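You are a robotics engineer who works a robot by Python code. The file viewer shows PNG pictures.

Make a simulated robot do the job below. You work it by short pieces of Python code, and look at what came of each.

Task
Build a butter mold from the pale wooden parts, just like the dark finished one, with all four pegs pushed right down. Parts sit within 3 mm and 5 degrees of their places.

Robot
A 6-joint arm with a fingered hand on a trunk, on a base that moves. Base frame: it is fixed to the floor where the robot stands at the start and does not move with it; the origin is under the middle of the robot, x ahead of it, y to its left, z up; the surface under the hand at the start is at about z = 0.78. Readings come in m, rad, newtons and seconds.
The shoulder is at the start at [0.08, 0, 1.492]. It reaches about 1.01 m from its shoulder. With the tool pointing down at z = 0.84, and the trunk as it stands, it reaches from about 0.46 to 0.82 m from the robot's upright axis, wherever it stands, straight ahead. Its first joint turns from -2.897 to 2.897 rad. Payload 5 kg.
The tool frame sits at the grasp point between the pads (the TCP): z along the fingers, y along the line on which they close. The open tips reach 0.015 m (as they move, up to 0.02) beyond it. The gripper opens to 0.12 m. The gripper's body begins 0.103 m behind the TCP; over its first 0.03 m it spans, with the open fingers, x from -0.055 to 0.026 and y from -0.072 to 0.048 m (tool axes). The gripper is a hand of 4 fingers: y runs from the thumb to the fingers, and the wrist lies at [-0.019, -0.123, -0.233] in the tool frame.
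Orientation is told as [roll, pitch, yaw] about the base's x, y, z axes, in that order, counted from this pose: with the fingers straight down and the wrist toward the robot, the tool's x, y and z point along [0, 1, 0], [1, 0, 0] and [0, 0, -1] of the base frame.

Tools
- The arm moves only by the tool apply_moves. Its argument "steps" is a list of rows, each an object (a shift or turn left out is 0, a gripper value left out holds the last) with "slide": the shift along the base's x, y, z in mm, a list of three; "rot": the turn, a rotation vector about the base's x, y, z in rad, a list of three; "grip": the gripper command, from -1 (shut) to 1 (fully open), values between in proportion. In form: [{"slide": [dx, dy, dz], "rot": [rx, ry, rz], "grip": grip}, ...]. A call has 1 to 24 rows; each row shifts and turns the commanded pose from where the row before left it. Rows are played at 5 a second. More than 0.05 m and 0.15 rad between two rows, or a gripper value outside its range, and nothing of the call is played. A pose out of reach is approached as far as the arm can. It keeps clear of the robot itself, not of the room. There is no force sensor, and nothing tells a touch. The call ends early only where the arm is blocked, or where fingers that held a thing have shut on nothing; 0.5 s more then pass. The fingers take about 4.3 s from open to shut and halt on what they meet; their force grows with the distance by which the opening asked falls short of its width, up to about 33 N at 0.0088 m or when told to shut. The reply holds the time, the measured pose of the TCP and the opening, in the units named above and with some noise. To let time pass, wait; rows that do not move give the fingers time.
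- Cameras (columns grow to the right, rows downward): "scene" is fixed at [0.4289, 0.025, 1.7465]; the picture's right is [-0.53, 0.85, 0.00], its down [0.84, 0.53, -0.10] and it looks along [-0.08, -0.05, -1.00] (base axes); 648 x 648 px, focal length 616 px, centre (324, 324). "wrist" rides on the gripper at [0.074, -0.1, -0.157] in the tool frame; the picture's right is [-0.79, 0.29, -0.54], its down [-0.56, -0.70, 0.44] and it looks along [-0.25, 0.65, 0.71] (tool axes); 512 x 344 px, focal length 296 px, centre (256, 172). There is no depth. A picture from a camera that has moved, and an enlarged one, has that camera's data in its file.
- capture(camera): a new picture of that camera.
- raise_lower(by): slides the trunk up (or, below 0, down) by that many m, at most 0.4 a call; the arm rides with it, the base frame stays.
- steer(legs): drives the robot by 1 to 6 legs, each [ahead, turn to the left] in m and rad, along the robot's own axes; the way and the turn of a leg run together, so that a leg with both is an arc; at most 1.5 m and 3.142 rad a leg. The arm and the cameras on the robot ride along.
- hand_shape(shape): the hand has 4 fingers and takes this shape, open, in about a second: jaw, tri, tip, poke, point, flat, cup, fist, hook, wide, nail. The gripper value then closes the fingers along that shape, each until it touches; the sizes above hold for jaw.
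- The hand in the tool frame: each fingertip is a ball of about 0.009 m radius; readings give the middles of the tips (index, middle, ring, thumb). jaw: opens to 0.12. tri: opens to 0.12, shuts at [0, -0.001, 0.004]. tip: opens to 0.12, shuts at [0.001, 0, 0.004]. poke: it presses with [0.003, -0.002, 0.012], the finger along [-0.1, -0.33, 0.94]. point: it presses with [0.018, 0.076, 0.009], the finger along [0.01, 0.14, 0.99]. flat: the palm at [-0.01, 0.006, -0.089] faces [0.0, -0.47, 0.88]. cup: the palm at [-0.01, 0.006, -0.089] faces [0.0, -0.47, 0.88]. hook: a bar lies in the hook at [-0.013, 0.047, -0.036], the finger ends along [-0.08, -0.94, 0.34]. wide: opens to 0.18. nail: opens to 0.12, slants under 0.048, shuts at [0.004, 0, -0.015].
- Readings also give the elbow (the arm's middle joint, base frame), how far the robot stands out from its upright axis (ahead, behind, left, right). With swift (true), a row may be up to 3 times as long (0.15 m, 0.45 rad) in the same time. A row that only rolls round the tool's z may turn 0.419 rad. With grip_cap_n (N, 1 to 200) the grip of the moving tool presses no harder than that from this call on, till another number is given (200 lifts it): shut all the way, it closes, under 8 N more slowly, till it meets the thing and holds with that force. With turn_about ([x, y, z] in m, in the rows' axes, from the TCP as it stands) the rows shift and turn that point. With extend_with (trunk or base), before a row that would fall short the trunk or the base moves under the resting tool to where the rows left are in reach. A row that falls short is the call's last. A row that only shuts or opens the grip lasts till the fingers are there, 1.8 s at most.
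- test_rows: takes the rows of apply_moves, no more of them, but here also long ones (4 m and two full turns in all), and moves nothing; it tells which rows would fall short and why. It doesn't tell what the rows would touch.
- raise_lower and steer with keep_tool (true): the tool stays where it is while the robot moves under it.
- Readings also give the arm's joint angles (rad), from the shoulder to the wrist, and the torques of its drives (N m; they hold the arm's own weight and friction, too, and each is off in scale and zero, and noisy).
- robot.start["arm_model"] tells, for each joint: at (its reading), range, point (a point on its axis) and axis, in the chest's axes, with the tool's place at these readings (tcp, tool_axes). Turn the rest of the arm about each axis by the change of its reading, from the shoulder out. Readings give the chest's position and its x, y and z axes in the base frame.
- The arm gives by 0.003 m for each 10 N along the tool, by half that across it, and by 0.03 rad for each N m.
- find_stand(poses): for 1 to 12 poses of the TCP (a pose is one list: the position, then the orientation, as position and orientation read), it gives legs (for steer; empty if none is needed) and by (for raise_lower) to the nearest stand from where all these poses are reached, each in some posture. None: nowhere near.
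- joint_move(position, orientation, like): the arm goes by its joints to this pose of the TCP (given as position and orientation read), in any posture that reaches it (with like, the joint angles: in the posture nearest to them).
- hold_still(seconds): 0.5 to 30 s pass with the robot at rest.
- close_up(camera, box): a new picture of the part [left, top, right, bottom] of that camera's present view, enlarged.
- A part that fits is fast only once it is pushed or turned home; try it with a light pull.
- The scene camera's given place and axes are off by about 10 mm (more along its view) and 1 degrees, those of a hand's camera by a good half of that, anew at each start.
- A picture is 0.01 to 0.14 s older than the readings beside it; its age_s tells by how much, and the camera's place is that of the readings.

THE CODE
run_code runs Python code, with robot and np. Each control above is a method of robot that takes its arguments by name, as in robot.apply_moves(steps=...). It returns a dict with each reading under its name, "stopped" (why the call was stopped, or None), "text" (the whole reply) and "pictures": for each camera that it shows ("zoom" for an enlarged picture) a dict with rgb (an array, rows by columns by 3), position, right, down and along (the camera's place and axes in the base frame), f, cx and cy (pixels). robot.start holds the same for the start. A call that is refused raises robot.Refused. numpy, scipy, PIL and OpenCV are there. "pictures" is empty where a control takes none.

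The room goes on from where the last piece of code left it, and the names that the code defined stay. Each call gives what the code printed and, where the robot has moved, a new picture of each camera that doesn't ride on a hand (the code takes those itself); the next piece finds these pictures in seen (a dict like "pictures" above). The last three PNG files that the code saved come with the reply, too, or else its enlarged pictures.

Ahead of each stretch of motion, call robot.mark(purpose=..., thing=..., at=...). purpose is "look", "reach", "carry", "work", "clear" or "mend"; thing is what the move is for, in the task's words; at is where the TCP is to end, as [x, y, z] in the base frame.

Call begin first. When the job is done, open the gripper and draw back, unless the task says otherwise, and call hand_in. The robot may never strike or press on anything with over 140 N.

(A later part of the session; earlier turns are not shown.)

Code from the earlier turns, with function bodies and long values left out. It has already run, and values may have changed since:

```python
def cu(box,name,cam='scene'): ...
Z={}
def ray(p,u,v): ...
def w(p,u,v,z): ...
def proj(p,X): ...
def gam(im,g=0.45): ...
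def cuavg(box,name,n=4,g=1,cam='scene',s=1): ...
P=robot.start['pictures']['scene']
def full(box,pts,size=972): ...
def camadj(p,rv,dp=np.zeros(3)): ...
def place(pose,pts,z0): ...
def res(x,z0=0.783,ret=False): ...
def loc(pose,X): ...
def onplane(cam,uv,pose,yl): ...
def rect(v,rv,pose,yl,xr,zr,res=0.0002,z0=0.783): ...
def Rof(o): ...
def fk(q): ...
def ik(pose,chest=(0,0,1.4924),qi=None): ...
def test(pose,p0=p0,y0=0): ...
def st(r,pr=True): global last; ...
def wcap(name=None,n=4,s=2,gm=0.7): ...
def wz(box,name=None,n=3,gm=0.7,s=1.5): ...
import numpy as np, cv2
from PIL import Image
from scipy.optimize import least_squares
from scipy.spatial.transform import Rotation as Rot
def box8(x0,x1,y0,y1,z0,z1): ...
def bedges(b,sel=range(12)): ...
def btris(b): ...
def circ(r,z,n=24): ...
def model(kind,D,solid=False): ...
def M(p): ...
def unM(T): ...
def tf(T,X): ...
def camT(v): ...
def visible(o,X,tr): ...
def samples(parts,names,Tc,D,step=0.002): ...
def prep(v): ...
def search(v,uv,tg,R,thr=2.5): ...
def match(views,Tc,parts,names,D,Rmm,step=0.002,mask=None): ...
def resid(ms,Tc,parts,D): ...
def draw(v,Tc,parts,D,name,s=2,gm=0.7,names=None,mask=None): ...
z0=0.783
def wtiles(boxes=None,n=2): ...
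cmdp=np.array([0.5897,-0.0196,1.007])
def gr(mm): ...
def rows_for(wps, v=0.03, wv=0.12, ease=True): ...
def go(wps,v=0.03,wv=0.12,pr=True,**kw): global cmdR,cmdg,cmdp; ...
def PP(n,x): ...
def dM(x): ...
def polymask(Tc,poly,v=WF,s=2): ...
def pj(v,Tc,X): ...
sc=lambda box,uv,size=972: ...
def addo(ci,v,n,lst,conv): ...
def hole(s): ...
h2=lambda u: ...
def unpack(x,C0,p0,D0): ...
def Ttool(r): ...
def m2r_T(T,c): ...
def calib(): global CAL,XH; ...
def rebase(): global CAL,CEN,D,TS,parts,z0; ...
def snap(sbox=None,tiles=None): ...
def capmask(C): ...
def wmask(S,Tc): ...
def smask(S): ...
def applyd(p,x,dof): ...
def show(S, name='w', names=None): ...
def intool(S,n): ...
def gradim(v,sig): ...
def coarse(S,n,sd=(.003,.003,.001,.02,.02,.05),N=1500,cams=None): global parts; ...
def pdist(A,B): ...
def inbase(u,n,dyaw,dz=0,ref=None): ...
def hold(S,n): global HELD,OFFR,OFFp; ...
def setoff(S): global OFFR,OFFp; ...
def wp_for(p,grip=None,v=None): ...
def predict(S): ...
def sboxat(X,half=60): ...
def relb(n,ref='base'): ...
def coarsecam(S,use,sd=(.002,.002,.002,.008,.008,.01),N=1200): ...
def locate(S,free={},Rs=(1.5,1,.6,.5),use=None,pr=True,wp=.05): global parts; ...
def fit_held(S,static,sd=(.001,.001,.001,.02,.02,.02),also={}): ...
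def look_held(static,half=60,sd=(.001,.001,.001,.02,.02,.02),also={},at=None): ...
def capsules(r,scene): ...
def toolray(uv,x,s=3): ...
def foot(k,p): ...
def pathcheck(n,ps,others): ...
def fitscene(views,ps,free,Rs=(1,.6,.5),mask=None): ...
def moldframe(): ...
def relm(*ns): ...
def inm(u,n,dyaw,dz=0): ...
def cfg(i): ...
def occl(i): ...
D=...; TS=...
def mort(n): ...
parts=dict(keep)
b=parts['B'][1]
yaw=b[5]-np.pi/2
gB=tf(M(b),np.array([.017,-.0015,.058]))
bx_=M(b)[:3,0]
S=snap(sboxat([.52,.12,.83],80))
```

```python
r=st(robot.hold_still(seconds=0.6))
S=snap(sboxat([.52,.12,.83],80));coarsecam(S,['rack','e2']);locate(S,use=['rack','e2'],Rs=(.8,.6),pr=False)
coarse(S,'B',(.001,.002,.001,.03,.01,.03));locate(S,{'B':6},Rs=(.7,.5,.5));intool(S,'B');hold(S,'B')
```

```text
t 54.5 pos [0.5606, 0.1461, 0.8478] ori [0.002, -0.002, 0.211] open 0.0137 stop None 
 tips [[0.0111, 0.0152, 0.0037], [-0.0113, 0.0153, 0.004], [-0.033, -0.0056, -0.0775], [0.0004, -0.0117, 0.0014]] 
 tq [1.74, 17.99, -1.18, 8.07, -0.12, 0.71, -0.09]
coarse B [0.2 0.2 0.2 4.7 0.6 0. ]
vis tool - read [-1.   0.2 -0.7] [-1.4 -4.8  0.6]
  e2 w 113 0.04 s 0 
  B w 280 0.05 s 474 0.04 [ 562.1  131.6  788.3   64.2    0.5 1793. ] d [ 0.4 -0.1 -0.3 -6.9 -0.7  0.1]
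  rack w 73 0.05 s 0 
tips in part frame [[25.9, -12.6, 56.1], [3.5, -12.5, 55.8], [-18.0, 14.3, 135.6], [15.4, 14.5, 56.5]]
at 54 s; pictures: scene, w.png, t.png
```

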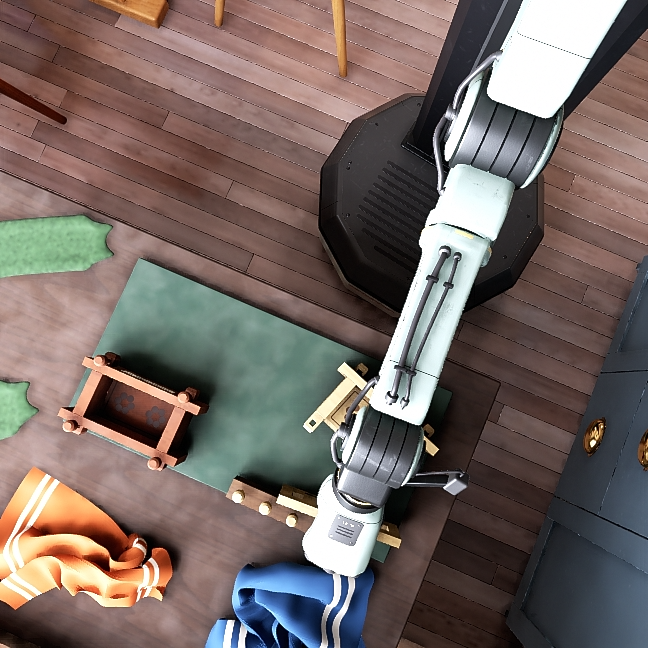

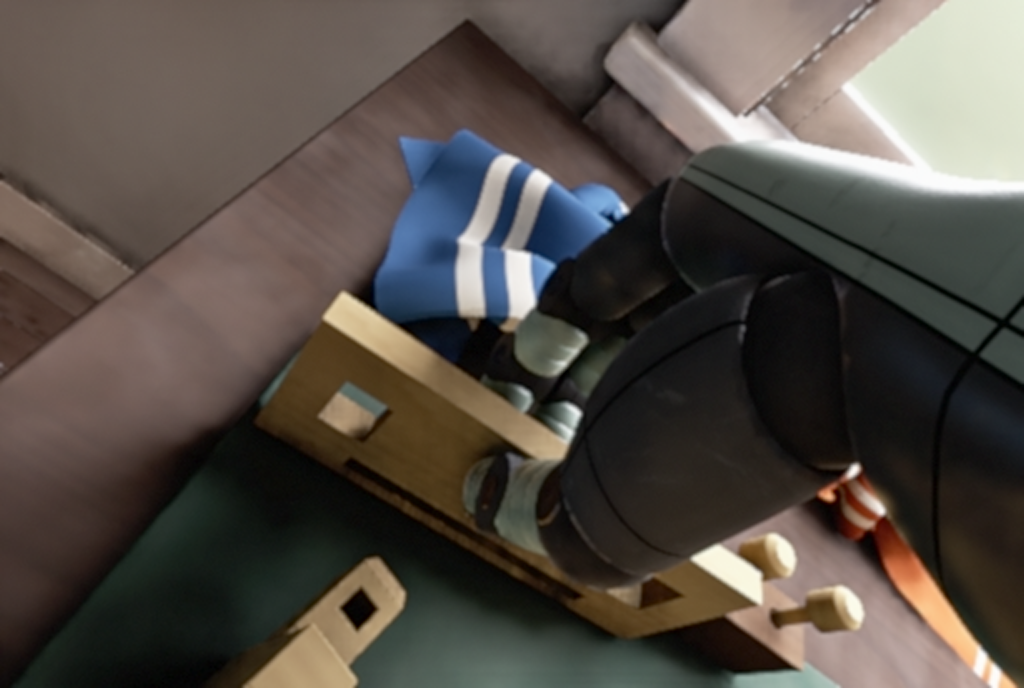

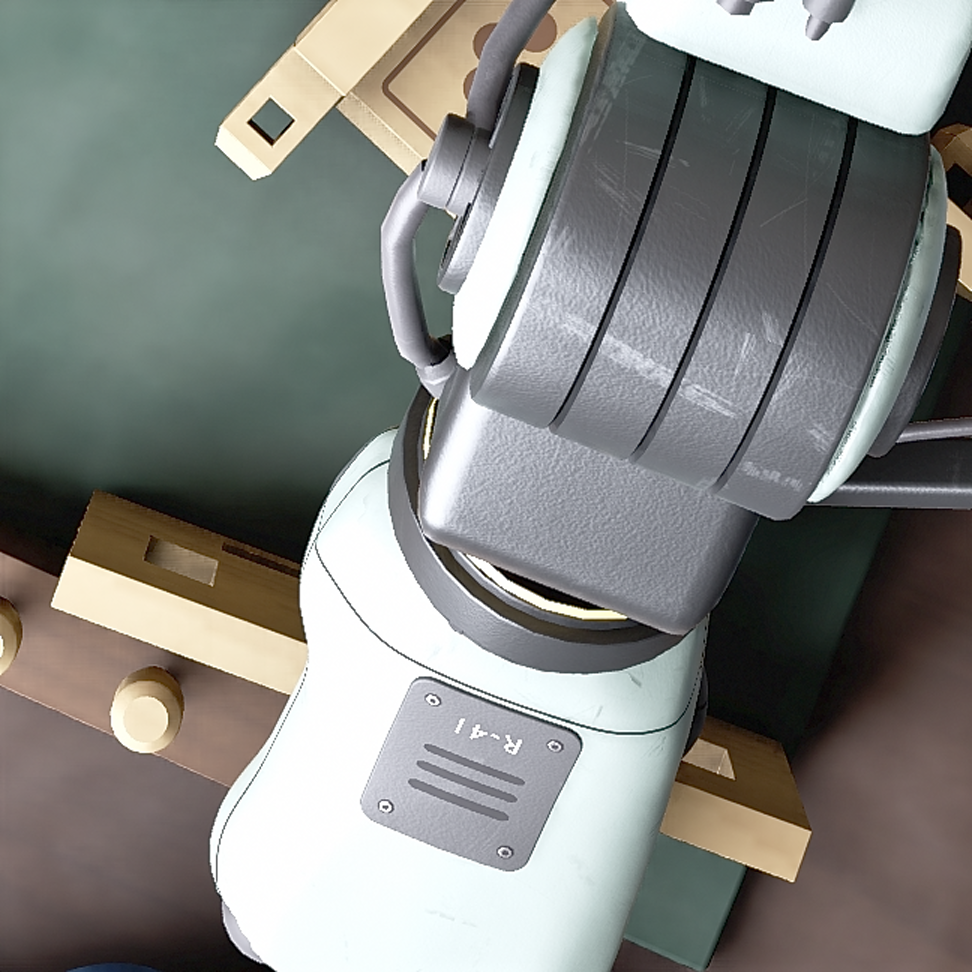

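```python
def moldframe():
    a,b=parts['e1'][1],parts['e2'][1];c=(a+b)/2;return np.array([c[0],c[1],z0,0,0,c[5]])
MF=moldframe();relm('e1','e2','A','base');uvec=M(MF)[:3,0];nvec=-M(MF)[:3,1]
b=parts['B'][1]
ps=[np.array([b[0]-.001,b[1],z0+.007,0.05,0,b[5]]),inm(.002,.095,.12,.009),inm(0,.074,0,.005)]
assert pathcheck('B',ps,['e1','e2','base','rack'])>3
robot.mark(purpose='carry',thing='far side piece',at=wp_for(inm(0,.038,0))[0].tolist())
go([wp_for(ps[0],v=.004),wp_for(ps[1],v=.01),wp_for(ps[2],v=.008)],wv=.07)
S=look_held(['rack','e2','base'],half=80,at=[.48,.10,.83],sd=(.001,.001,.001,.03,.03,.03));relm('B');mort('B');intool(S,'B');show(S)
```

```text
e1 in mold u,n,z [-63.51   0.05   0.  ] rp [0. 0.] yaw 1.2
e2 in mold u,n,z [63.51 -0.05  0.  ] rp [0. 0.] yaw -1.2
A in mold u,n,z [ -0.26 -38.11   0.  ] rp [0. 0.] yaw 1.0
base in mold u,n,z [-0.44  0.2   0.  ] rp [0. 0.] yaw -1.8
{'e1': 6.6, 'e2': 6.7, 'base': 30.2, 'rack': 4.2}
t 57.0 pos [0.5147, 0.1042, 0.8531] ori [0.0, -0.067, -0.191] open 0.0137 stop None 
 tips [[0.0099, 0.0144, 0.0038], [-0.0116, 0.0148, 0.0044], [-0.033, -0.0056, -0.0775], [0.0004, -0.0117, 0.0014]] 
 tq [1.19, 16.21, -0.74, 8.56, -0.63, 0.85, -0.13]
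 meas-cmd mm [0.1 1.3 2.4] mrad [ 1. -2. -4.]
coarse B [-1.5 -0.9 -1.4 -2.  -6.4 -5.9]
vis tool - read [-1.3  0.9 -0.6] [-1.8 -2.   2.7]
  e1 w 55 0.06 s 0 
  e2 w 161 0.02 s 0 
  B w 187 0.09 s 487 0.03 [ 514.3   88.3  792.3   -1.5   -4.  1386.2] d [-0.  -0.1  0.1 -0.6  1.2 -0.9]
  base w 54 0.04 s 0 
  rack w 76 0.05 s 0 
  d2 w 89 0.13 s 0 
  dA w 143 0.12 s 0 
B in mold u,n,z [-0.97 76.56  4.19] rp [-1.5 -4. ] yaw -7.1
 mortise vs e1 du -1.07 dz 3.94  depth(38.1=home) 76.00
 mortise vs e2 du -1.17 dz 4.45  depth(38.1=home) 77.00
tips in part frame [[26.4, -10.7, 57.2], [4.9, -11.1, 56.8], [-16.0, 14.9, 137.2], [17.0, 15.5, 57.9]]
at 57 s; pictures: scene, w.png, t.png
```

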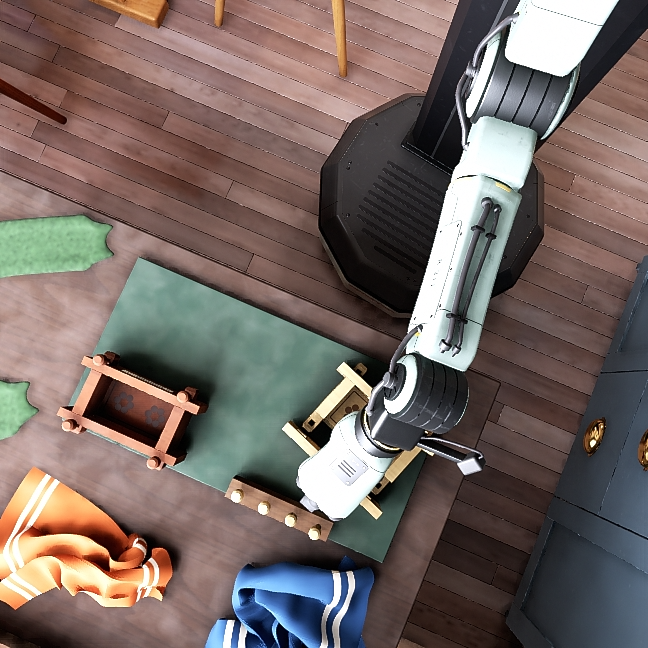

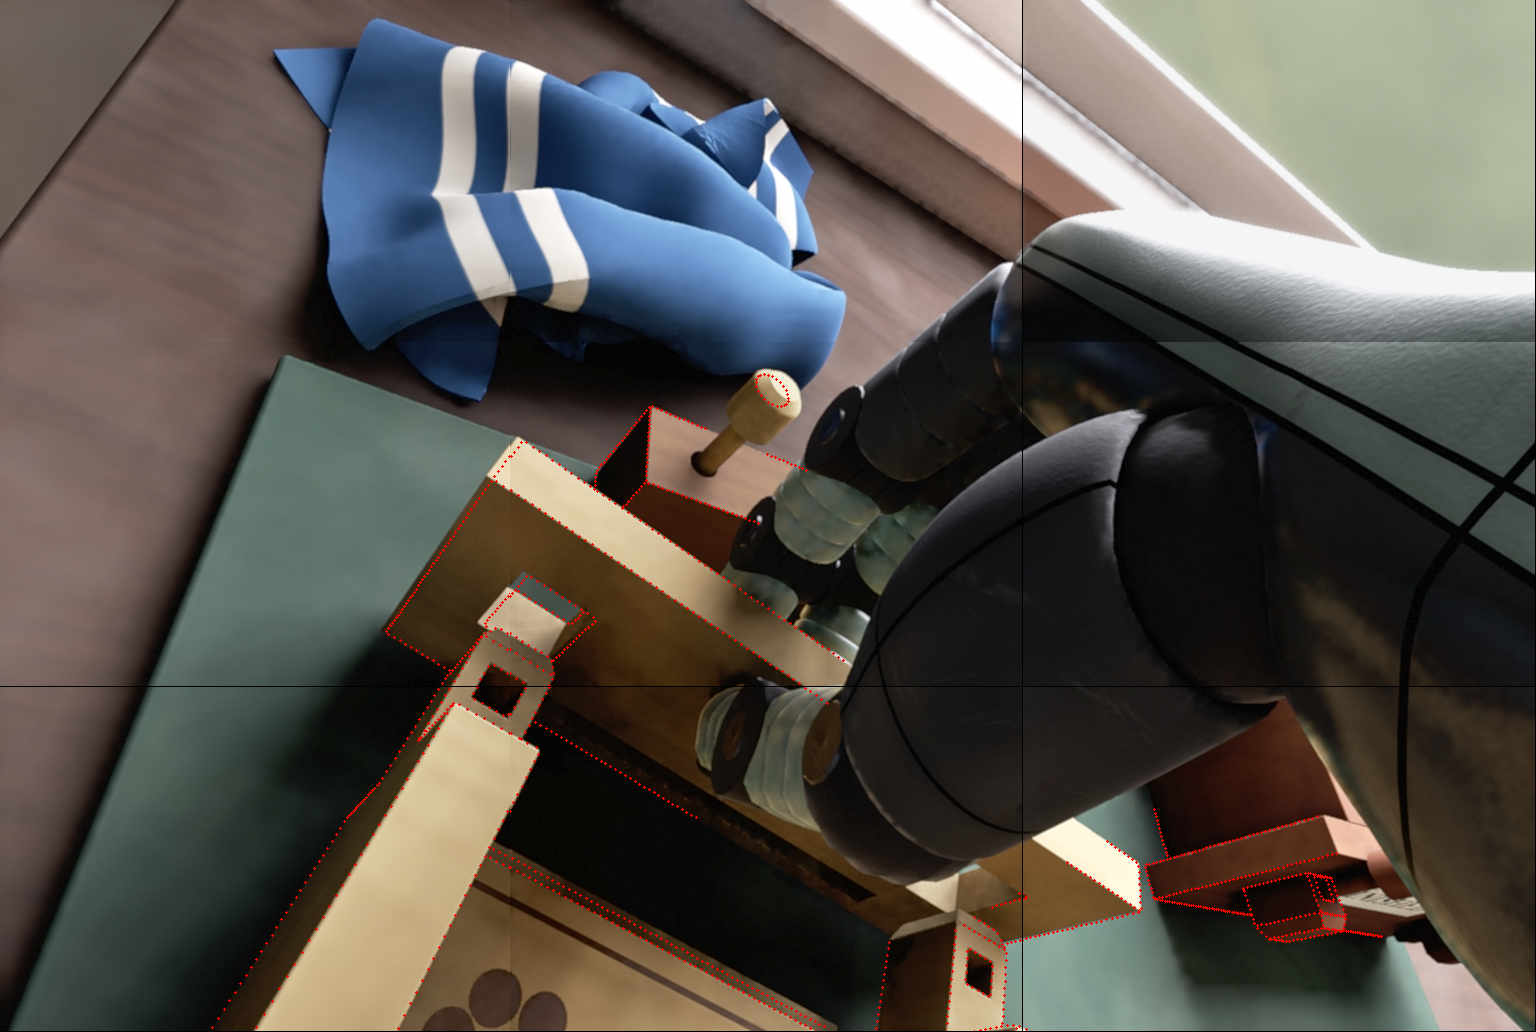

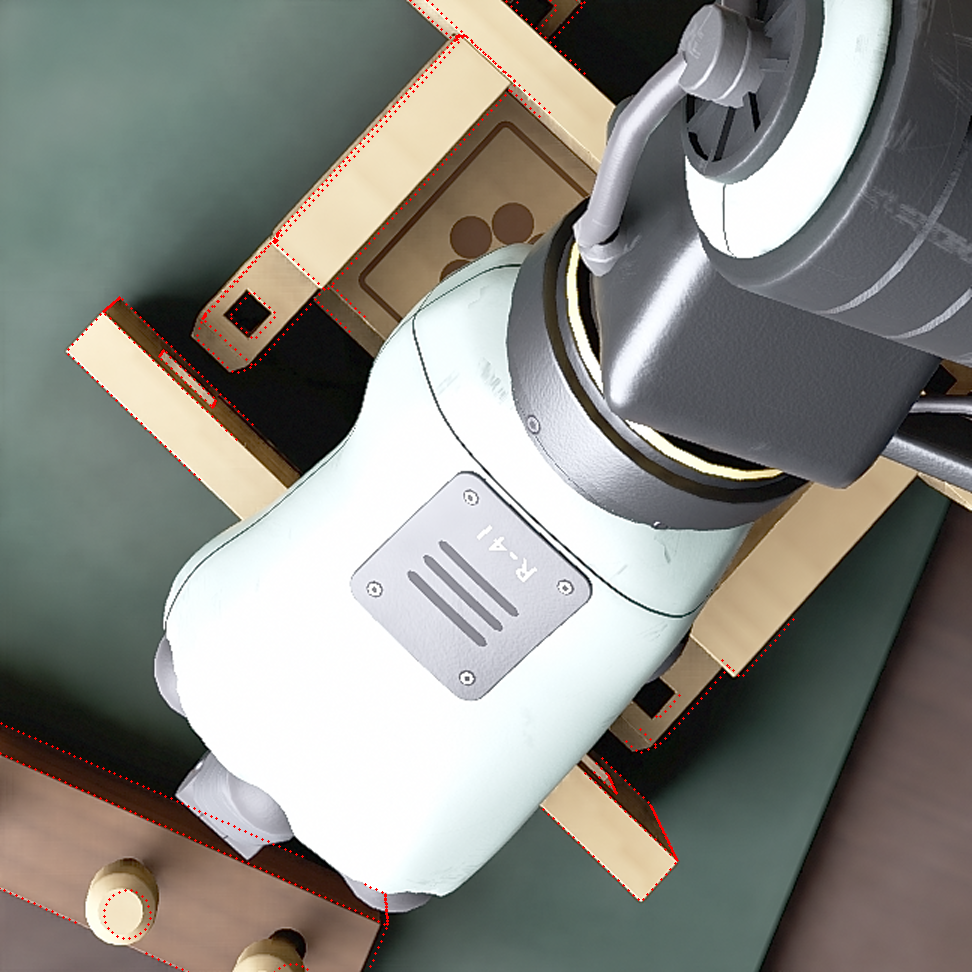

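```python
cur=robot.capture(camera='scene')['pictures']['scene'];print({k:v for k,v in cur.items() if k!='rgb'})
A_=cv2.cvtColor(P['rgb'],cv2.COLOR_RGB2GRAY).astype(np.float32);B_=cv2.cvtColor(cur['rgb'],cv2.COLOR_RGB2GRAY).astype(np.float32)
for n,(x0,y0,x1,y1) in dict(chair=(180,0,380,110),floorL=(0,40,150,170),cab=(560,330,648,640),dark=(55,345,200,480),orange=(0,465,180,610),blue=(200,565,380,648),mat=(120,240,260,330)).items():
    wm=np.eye(2,3,dtype=np.float32);cc,wm=cv2.findTransformECC(A_[y0:y1,x0:x1],B_[y0:y1,x0:x1],wm,cv2.MOTION_TRANSLATION,(3,100,1e-6),None,3);print(n,wm[:,2].round(2),round(cc,3))
```

```text
{'position': array([0.4289, 0.025 , 1.7465]), 'right': array([-0.5299,  0.848 ,  0.    ]), 'down': array([ 0.8442,  0.5275, -0.0952]), 'along': array([-0.0807, -0.0504, -0.9955]), 'f': 616.2, 'cx': 324.0, 'cy': 324.0, 'age_s': 0.104}
chair [-0.08 -0.11] 0.986
floorL [ 0.02 -0.  ] 0.998
cab [-0.03 -0.03] 0.981
dark [-1.3  -0.83] 0.803
orange [-0.48  0.71] 0.483
blue [-0.09  0.02] 0.824
mat [3.22 4.76] 0.591
at 57 s; pictures: none, as the robot has not moved
```

```python
def boxof(v):
    s=v['f']/616.2;x0=324-v['cx']/s;y0=324-v['cy']/s;return [int(round(x0)),int(round(y0)),int(round(x0+648/s)),int(round(y0+648/s))]
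def cmp(v,name):
    n=cuavg(boxof(v),name,n=2)
    a=gam(v['rgb'],.5).mean(2);b=gam(n['rgb'],.5).mean(2);b*=np.median(a)/np.median(b)
    Image.fromarray(cv2.resize(np.clip(np.dstack([a,b,b]),0,255).astype(np.uint8),None,fx=1.5,fy=1.5,interpolation=cv2.INTER_CUBIC)).save(name+'.png');return n
n1=cmp(Z['sideB'],'w');n2=cmp(Z['dark'],'w2');n3=cmp(Z['sideA'],'t')
```

```text
at 57 s; pictures: w.png, w2.png, t.png
```

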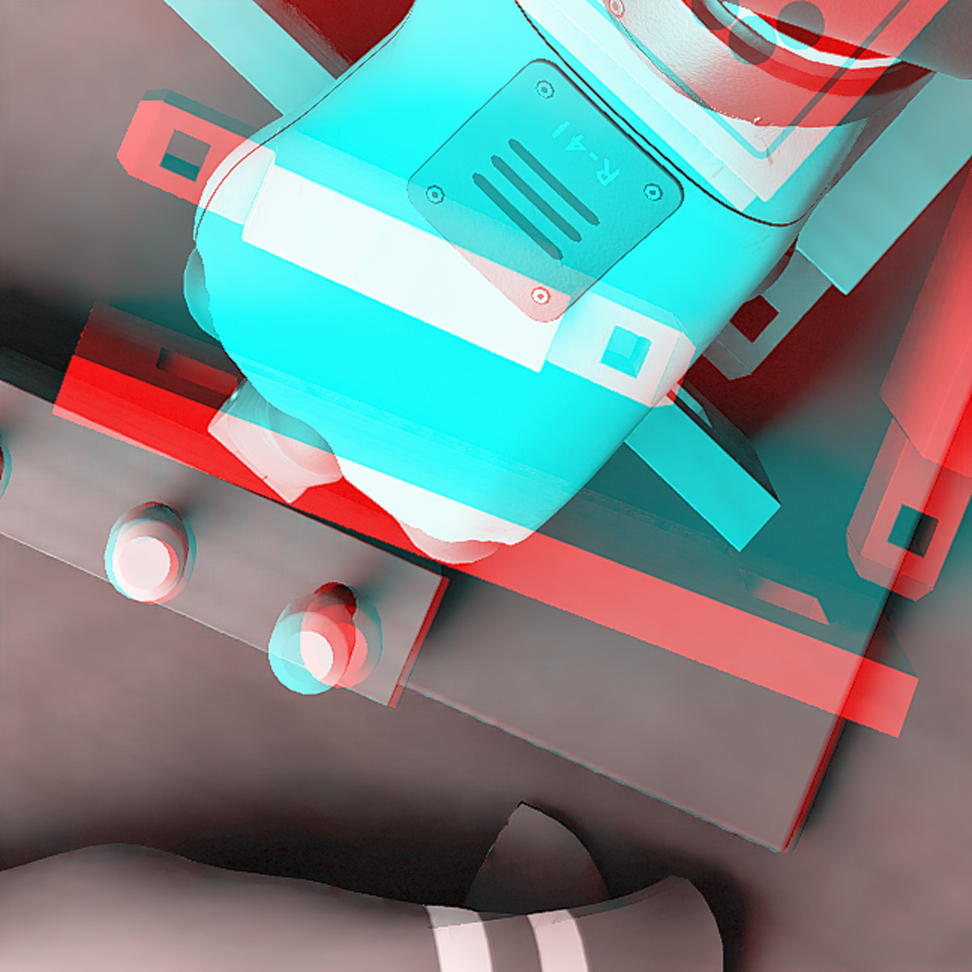

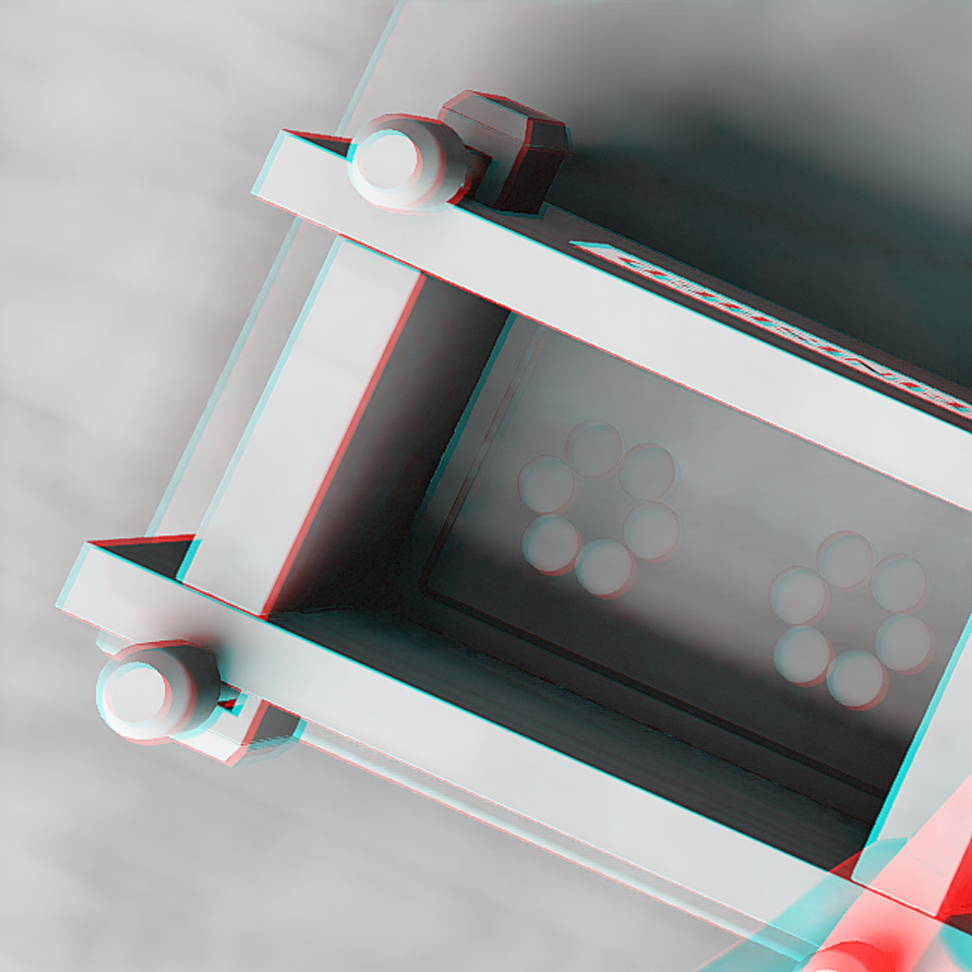

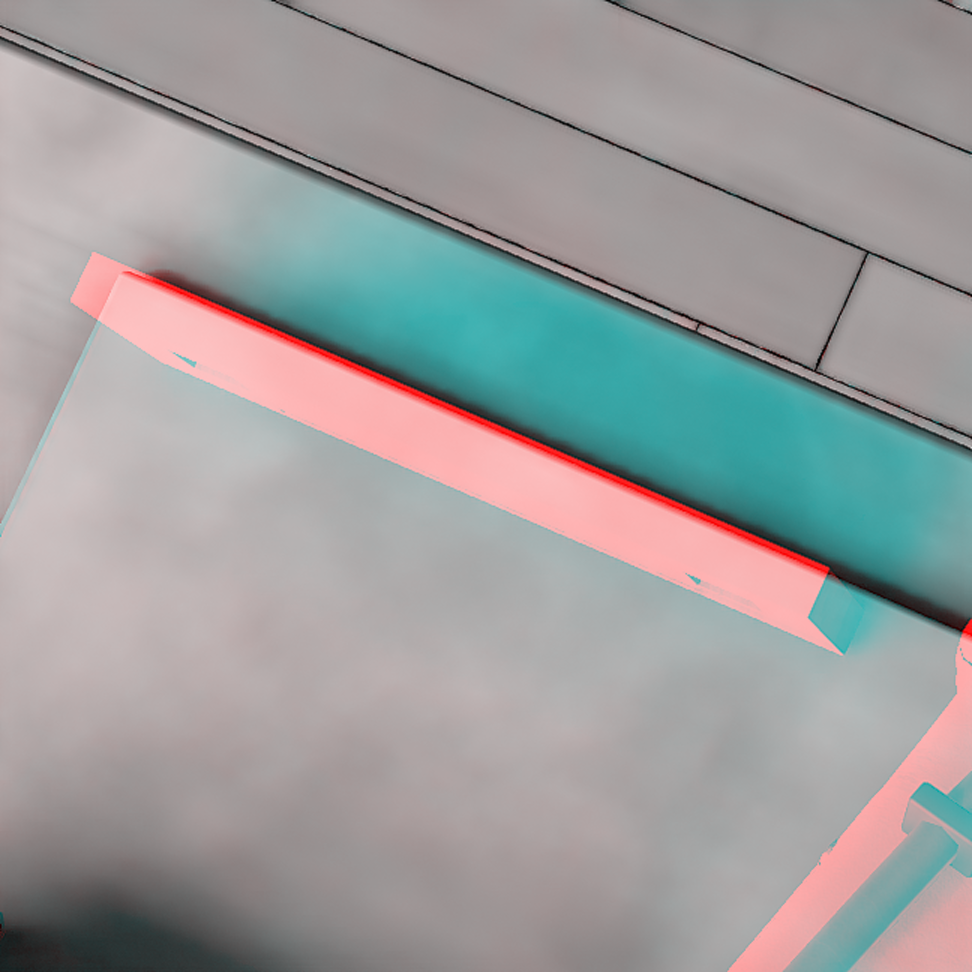

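```python
def shiftall(x,ps,ns):
    T=np.eye(4);T[:3,:3]=Rot.from_rotvec([0,0,x[2]]).as_matrix();c=np.array([.5,.05,0]);T[:3,3]=c-T[:3,:3]@c+[x[0],x[1],0]
    return {n:((k,unM(T@M(p))) if n in ns else (k,p)) for n,(k,p) in ps.items()}
ns=[n for n in parts if n!='B'];parts=shiftall([.0002,-.0014,0],parts,ns)
n4=cuavg([222,456,330,564],'t',n=2)
for R in(.8,.5):
    ms=match([n1,n2,n4,S['sc']],TS,parts,[n for n in ns if parts[n][0]!='peg'],D,R,mask=smask(S))
    s=least_squares(lambda x:resid(ms,TS,shiftall(x,parts,ns),D),np.zeros(3),x_scale=.001,loss='cauchy',f_scale=.1);parts=shiftall(s.x,parts,ns);print(s.x,np.median(abs(s.fun)))
coarsecam(S,['rack','e2','base','e1']);locate(S,use=['rack','e2','base','e1'],Rs=(.8,.6),pr=False);coarse(S,'B',(.001,.001,.001,.01,.01,.01))
locate(S,{'B':6,'e1':3,'e2':3},Rs=(.7,.5,.5));hold(S,'B');MF=moldframe();uvec=M(MF)[:3,0];nvec=-M(MF)[:3,1];relm('B','e1','e2','A','base');mort('B');intool(S,'B');show(S)
```

```text
[ 0.00018869  0.0001272  -0.00186683] 0.0734365428665765
[ 0.00000647 -0.0000023  -0.00006461] 0.06741898132561011
coarse B [ 0.   0.   1.   0.  -0.5 -0.1]
vis tool - read [-0.9 -0.5 -0.7] [-1.6 -2.4  0.9]
  e1 w 58 0.07 s 449 0.05 [ 428.3   39.1  788.2    0.     0.  2963. ] d [-0.  -0.   0.   0.   0.  -0.3]
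  e2 w 160 0.02 s 65 0.04 [ 450.9  164.   788.2    0.     0.  -180.7] d [-0.  -0.1  0.   0.   0.  -0.1]
  B w 244 0.05 s 487 0.03 [ 514.3   88.3  793.2   -1.8   -5.4 1386.1] d [-0.  -0.  -0.1 -0.3 -0.9  0.1]
  base w 52 0.04 s 0 
  rack w 75 0.06 s 0 
  d2 w 88 0.11 s 0 
  dA w 143 0.11 s 0 
B in mold u,n,z [ 0.32 75.85  5.07] rp [-1.8 -5.4] yaw -5.0
e1 in mold u,n,z [-63.48   0.06  -0.  ] rp [0. 0.] yaw 1.0
e2 in mold u,n,z [63.48 -0.06 -0.  ] rp [0. 0.] yaw -1.0
A in mold u,n,z [ -0.22 -38.08  -0.  ] rp [0. 0.] yaw 1.1
base in mold u,n,z [-0.39  0.23 -0.  ] rp [0. 0.] yaw -1.7
 mortise vs e1 du 0.15 dz 4.73  depth(38.1=home) 75.40
 mortise vs e2 du 0.08 dz 5.41  depth(38.1=home) 76.16
tips in part frame [[25.1, -11.5, 56.3], [3.6, -11.9, 55.8], [-17.1, 14.2, 136.3], [15.8, 14.7, 56.9]]
at 57 s; pictures: w.png, t.png
```

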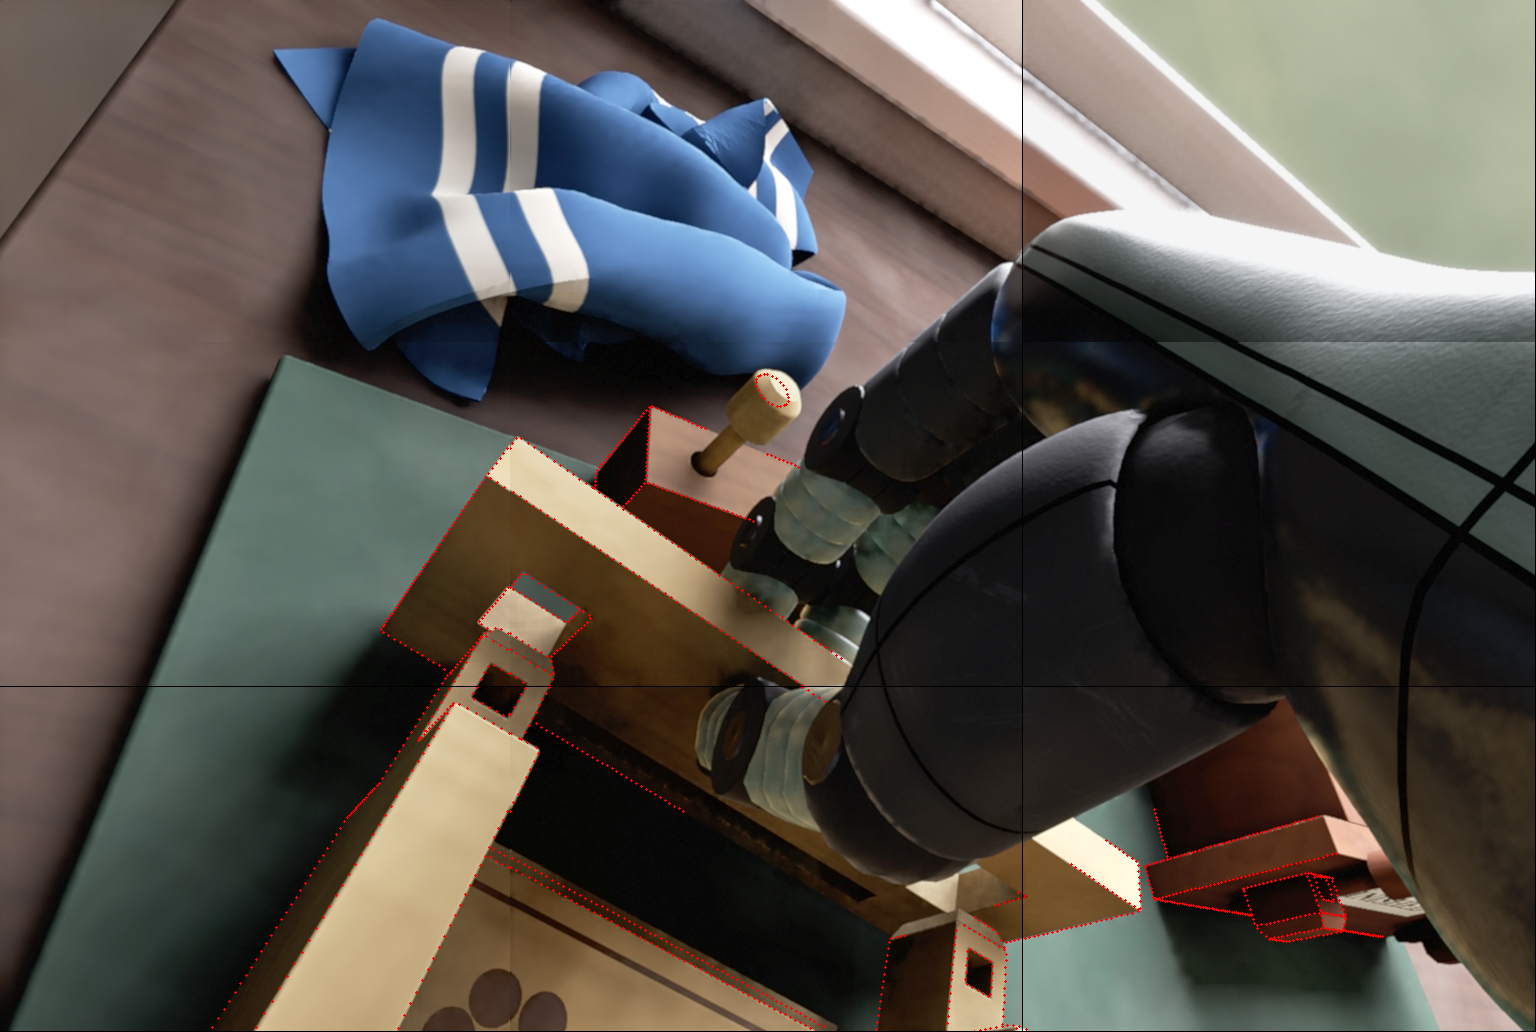

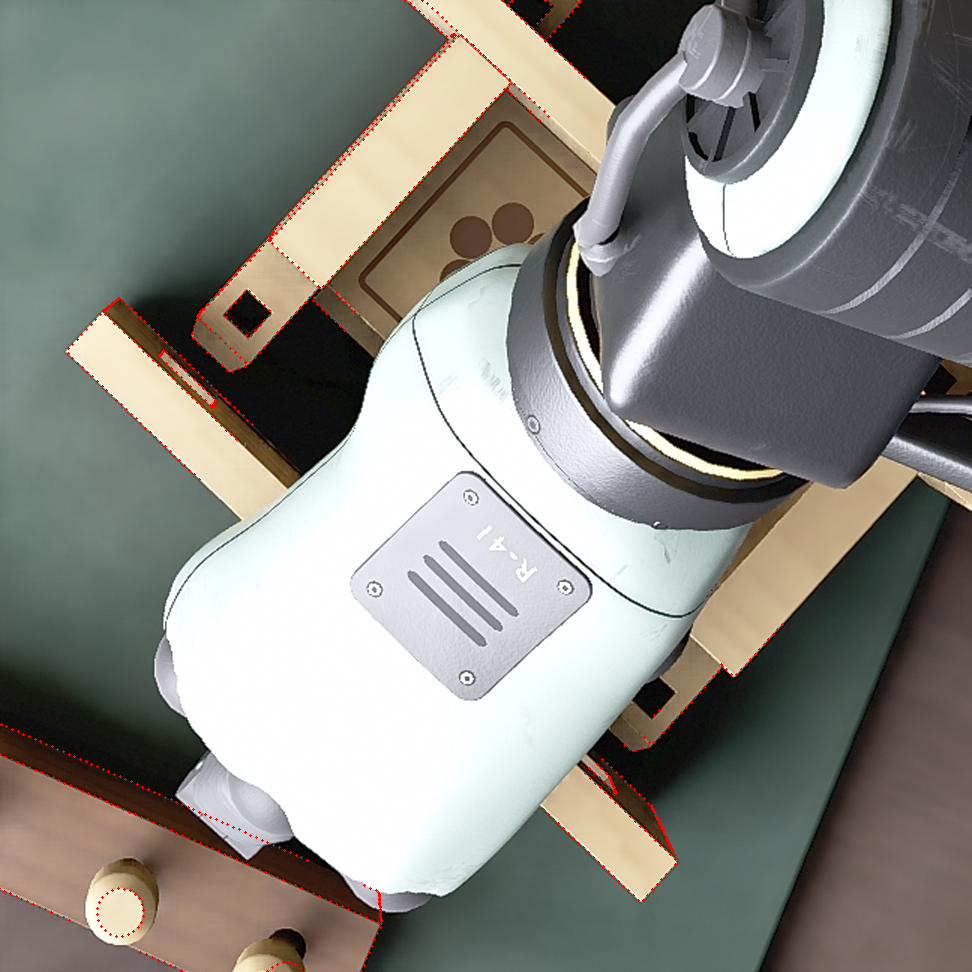

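```python
go([wp_for(inm(0,.071,0,.001),v=.004),wp_for(inm(0,.0662,0,.0004),v=.003)])
S=look_held(['rack','e2','base','e1'],half=80,at=[.47,.10,.83],sd=(.001,.001,.001,.01,.01,.015),also={'e1':3,'e2':3});relm('B','e1','e2');mort('B')
```

```text
t 58.2 pos [0.5025, 0.106, 0.8477] ori [-0.002, -0.065, -0.189] open 0.0137 stop None 
 tips [[0.0099, 0.0144, 0.0038], [-0.0116, 0.0148, 0.0044], [-0.033, -0.0056, -0.0775], [0.0004, -0.0117, 0.0014]] 
 tq [1.37, 14.8, -1.02, 7.66, -0.63, 0.78, -0.15]
 meas-cmd mm [-2.7  1.4  1.7] mrad [ 5. -2. -7.]
coarse B [ 0.1 -0.1  0.2 -7.   5.  -0.8]
vis tool - read [ 0.6  0.  -0.5] [-1.7 -1.7  0.9]
  e1 w 52 0.09 s 480 0.06 [ 428.2   39.1  788.2    0.     0.  2963.3] d [-0.1  0.   0.   0.   0.   0.3]
  e2 w 171 0.03 s 90 0.04 [ 451.   164.1  788.2    0.     0.  -181.6] d [ 0.1  0.   0.   0.   0.  -0.9]
  A w 6 0.09 s 0 
  B w 213 0.05 s 428 0.03 [ 503.6   90.4  788.2   -4.8    0.5 1387.2] d [-0.2  0.1  0.   1.6 -0.7 -0.3]
  base w 70 0.08 s 0 
  rack w 103 0.04 s 0 
  d2 w 83 0.1 s 0 
  dA w 133 0.13 s 0 
B in mold u,n,z [ 0.44 65.03  0.02] rp [-4.8  0.5] yaw -4.0
e1 in mold u,n,z [-63.49  -0.01  -0.  ] rp [0. 0.] yaw 1.3
e2 in mold u,n,z [63.54  0.03 -0.  ] rp [0. 0.] yaw -1.9
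 mortise vs e1 du 0.49 dz 0.05  depth(38.1=home) 64.61
 mortise vs e2 du 0.42 dz -0.01  depth(38.1=home) 65.07
at 58 s; pictures: scene, w.png, t.png
```

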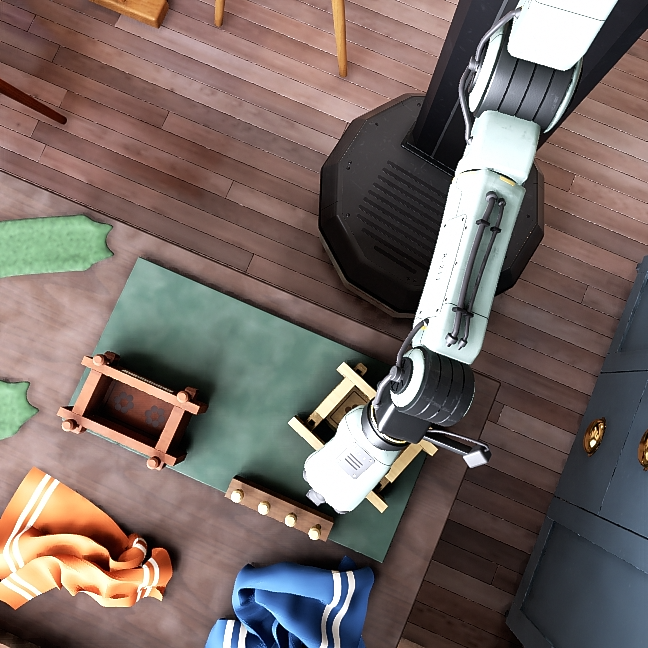

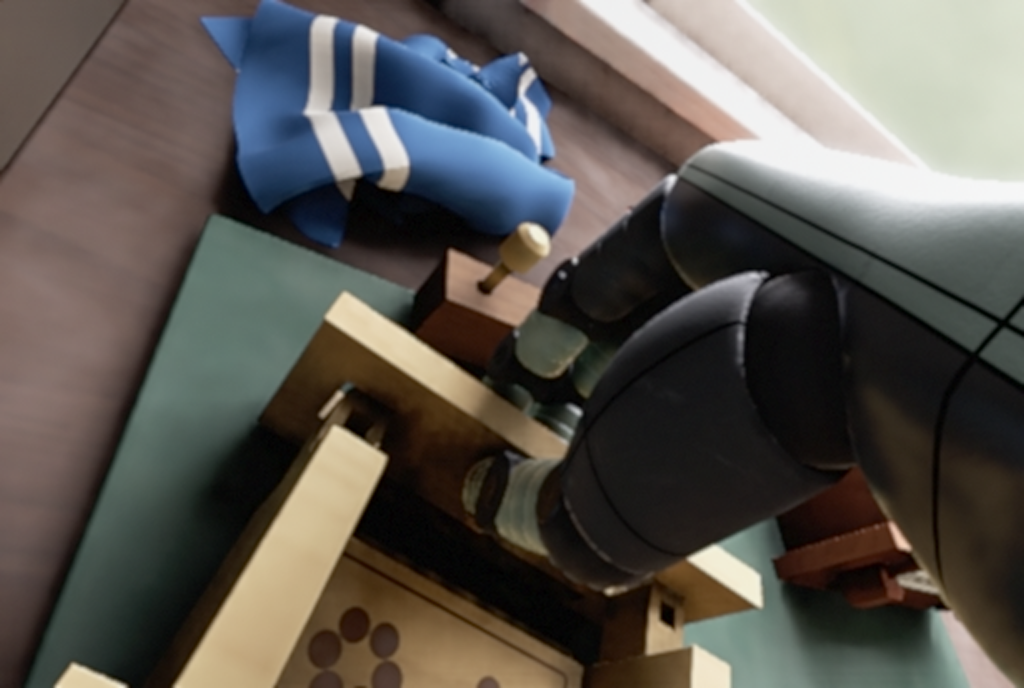

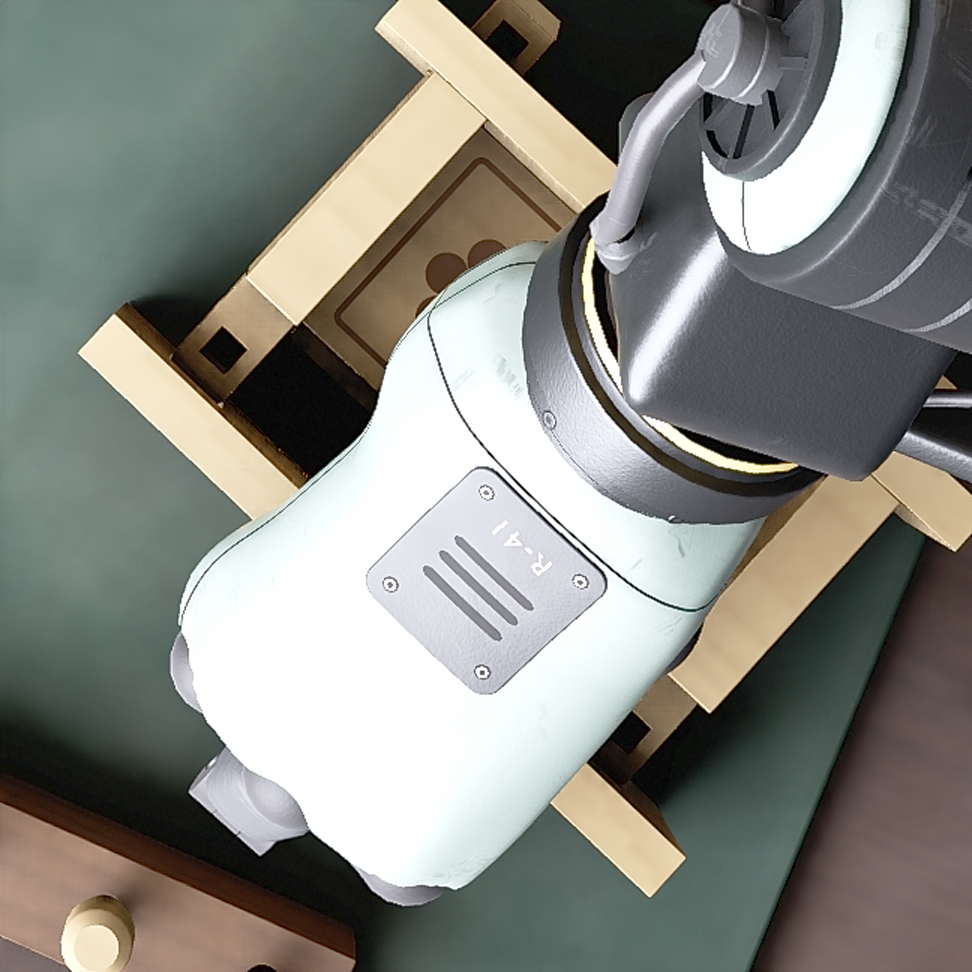

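```python
robot.mark(purpose='work',thing='far side piece',at=wp_for(inm(0,.037,0))[0].tolist())
go([wp_for(inm(-.0001,.0635,0,.0003),v=.002),wp_for(inm(-.0001,.046,0,.0003),v=.003)])
S=look_held(['rack','e2','base','e1'],half=80,at=[.46,.10,.83],sd=(.001,.001,.001,.01,.01,.015),also={'e1':3,'e2':3,'A':3});relm('B','e1','e2','A');mort('B')
```

```text
t 59.8 pos [0.4853, 0.1078, 0.8475] ori [-0.007, -0.06, -0.179] open 0.0137 stop None 
 tips [[0.0099, 0.0144, 0.0038], [-0.0116, 0.0148, 0.0044], [-0.033, -0.0056, -0.0775], [0.0004, -0.0117, 0.0014]] 
 tq [0.91, 13.95, -1.51, 7.98, -0.67, 0.76, -0.11]
 meas-cmd mm [-1.3  0.4  1.2] mrad [-1. -2. -1.]
coarse B [ -0.1  -0.1   0.  -10.4  -4.6   1.9]
vis tool - read [ 0.7  0.5 -0.2] [-2.5 -1.3 -0. ]
  e1 w 34 0.1 s 475 0.06 [ 428.2   39.1  788.2    0.     0.  2962.6] d [ 0.  -0.   0.   0.   0.  -0.7]
  e2 w 123 0.05 s 109 0.03 [ 450.9  164.1  788.2    0.     0.  -181.3] d [-0.1  0.   0.   0.   0.   0.3]
  A w 84 0.03 s 322 0.02 [ 402.   108.   788.2    0.     0.  1392.3] d [-0.1 -0.1  0.   0.   0.   0. ]
  B w 168 0.04 s 377 0.02 [ 486.9   92.6  788.    -6.9    0.6 1398.1] d [-0.1  0.2 -0.2  2.5 -1.1 -0.3]
  base w 39 0.17 s 0 
  rack w 123 0.06 s 0 
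  d2 w 63 0.07 s 0 
  dA w 121 0.06 s 0 
B in mold u,n,z [-0.36 48.17 -0.17] rp [-6.9  0.6] yaw 7.0
e1 in mold u,n,z [-63.5  -0.   -0. ] rp [0. 0.] yaw 0.7
e2 in mold u,n,z [63.52 -0.08 -0.  ] rp [0. 0.] yaw -1.6
A in mold u,n,z [ -0.35 -38.11  -0.  ] rp [0. 0.] yaw 1.2
 mortise vs e1 du -0.24 dz -0.13  depth(38.1=home) 48.36
 mortise vs e2 du -0.41 dz -0.21  depth(38.1=home) 47.54
at 60 s; pictures: scene, w.png, t.png
```

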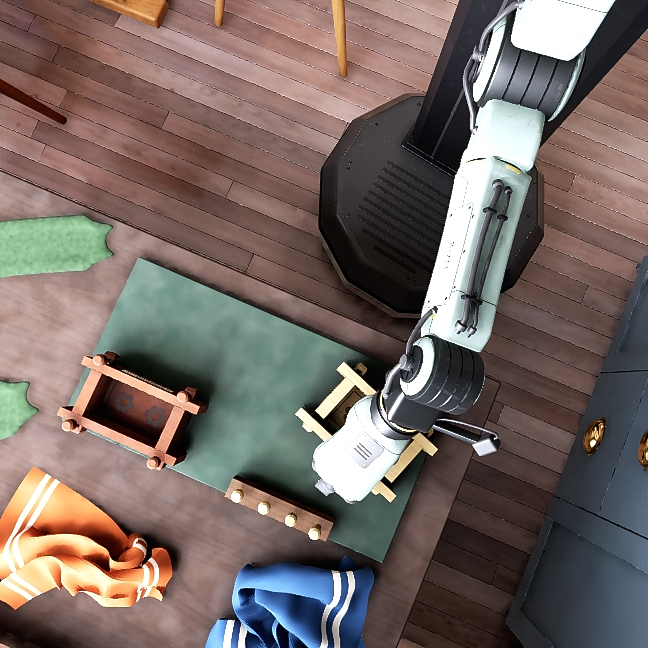

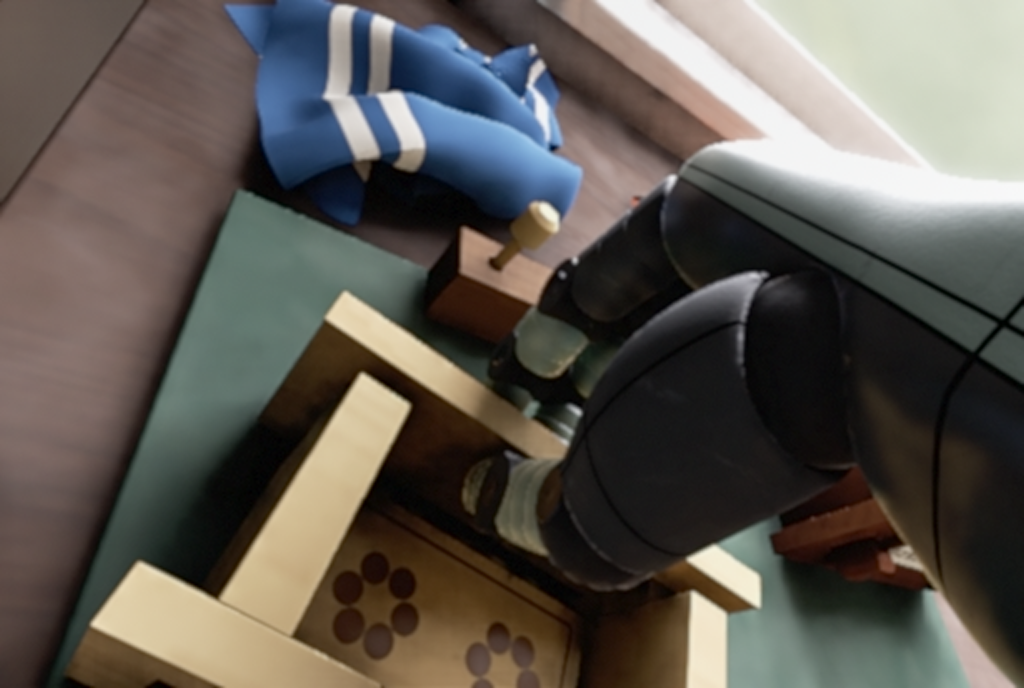

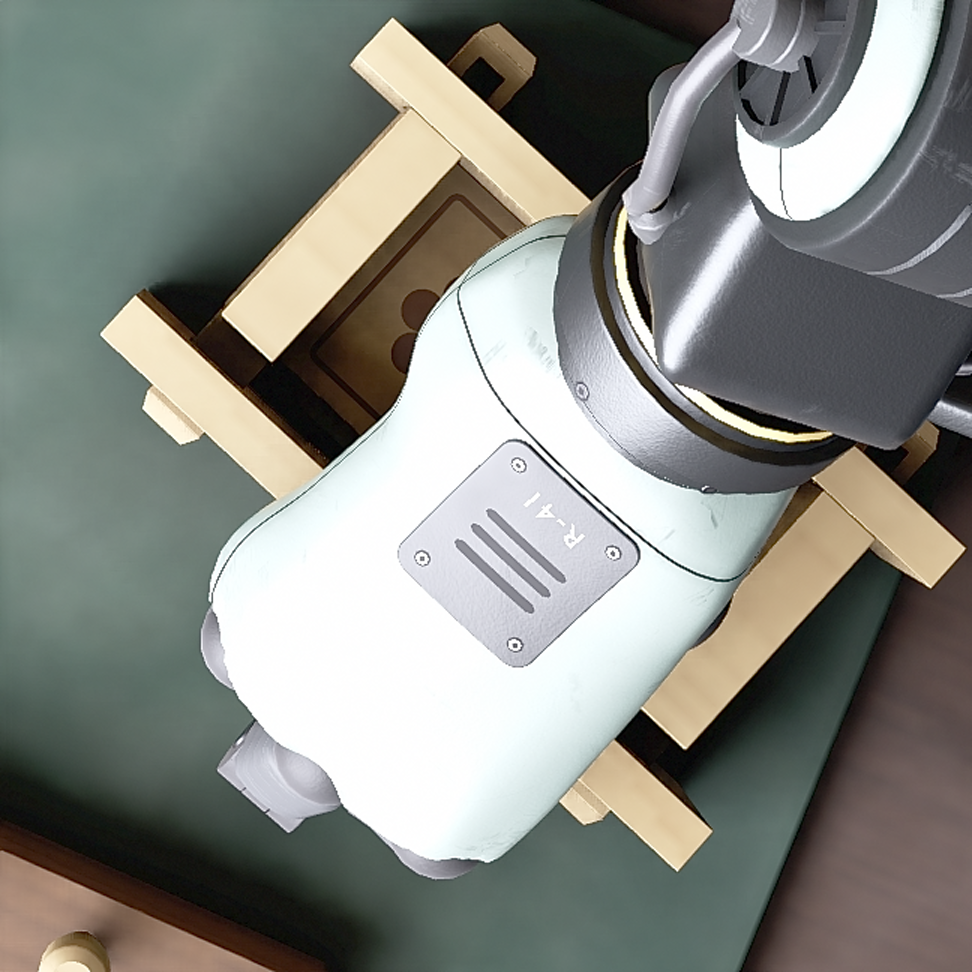

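```python
go([wp_for(inm(-.0002,.045,0.002,.0002),v=.004),wp_for(inm(-.0002,.0368,0.002,.0002),v=.002)])
S=snap(sboxat([.45,.10,.83],80))
MOLD=['e1','e2','A','base']
def refit_rigid(S,ns,Rs=(1.5,1,.6)):
    global parts
    for R in Rs:
        ms=match([S['sc']],TS,parts,[n for n in ns if parts[n][0]!='peg'],D,R,mask=smask(S),step=.001)
        s=least_squares(lambda x:np.r_[resid(ms,TS,shiftall(x,parts,ns),D),x*10],np.zeros(3),x_scale=.001,loss='cauchy',f_scale=.2*R);parts=shiftall(s.x,parts,ns)
    print('rigid',len(s.fun),np.median(abs(s.fun)).round(3))
refit_rigid(S,MOLD)
fit_held(S,['rack','e2','e1','A','dA'],sd=(.001,.001,.001,.01,.01,.015),also={'e1':3,'e2':3,'A':3});relm('B','e1','e2','A');mort('B');mort('A');show(S)
```

```text
t 61.5 pos [0.4756, 0.112, 0.847] ori [-0.006, -0.052, -0.184] open 0.0137 stop None 
 tips [[0.0099, 0.0144, 0.0038], [-0.0116, 0.0148, 0.0044], [-0.033, -0.0056, -0.0775], [0.0004, -0.0117, 0.0014]] 
 tq [0.49, 12.49, -1.14, 8.31, -0.65, 0.47, -0.1]
 meas-cmd mm [-0.3  2.5  0.3] mrad [-0. -1. -1.]
rigid 896 0.039
coarse B [-0.1  0.1  0.5 -3.1  1.3  3.8]
vis tool - read [-0.4 -1.5  0.1] [-2.5 -0.8 -1.9]
  e1 w 34 0.05 s 501 0.06 [ 426.9   39.3  788.2    0.     0.  2966.3] d [-0.  -0.   0.   0.   0.   0.1]
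  e2 w 128 0.04 s 123 0.04 [ 449.1  164.3  788.2    0.     0.  -175.7] d [-0.1 -0.   0.   0.   0.   2. ]
  A w 134 0.07 s 331 0.01 [ 400.5  108.3  788.2    0.     0.  1395.9] d [0.  0.2 0.  0.  0.  0. ]
  B w 168 0.04 s 358 0.03 [ 475.7   94.8  788.1   -1.6    1.7 1395.5] d [ 0.1 -0.  -0.1  0.1  0.7  0.5]
  base w 19 0.18 s 0 
  rack w 123 0.05 s 0 
  d2 w 44 0.06 s 0 
  dA w 86 0.03 s 0 
B in mold u,n,z [-0.24 36.74 -0.06] rp [-1.6  1.7] yaw 4.4
e1 in mold u,n,z [-63.57  -1.3   -0.  ] rp [0. 0.] yaw 4.3
e2 in mold u,n,z [63.43 -1.87 -0.  ] rp [0. 0.] yaw 3.9
A in mold u,n,z [ -0.37 -39.62  -0.  ] rp [0. 0.] yaw 4.7
 mortise vs e1 du -0.14 dz 0.05  depth(38.1=home) 38.26
 mortise vs e2 du -0.39 dz -0.17  depth(38.1=home) 38.27
 mortise vs e1 du -0.01 dz 0.00  depth(38.1=home) 38.02
 mortise vs e2 du -0.29 dz 0.00  depth(38.1=home) 38.05
at 61 s; pictures: scene, w.png, t.png
```

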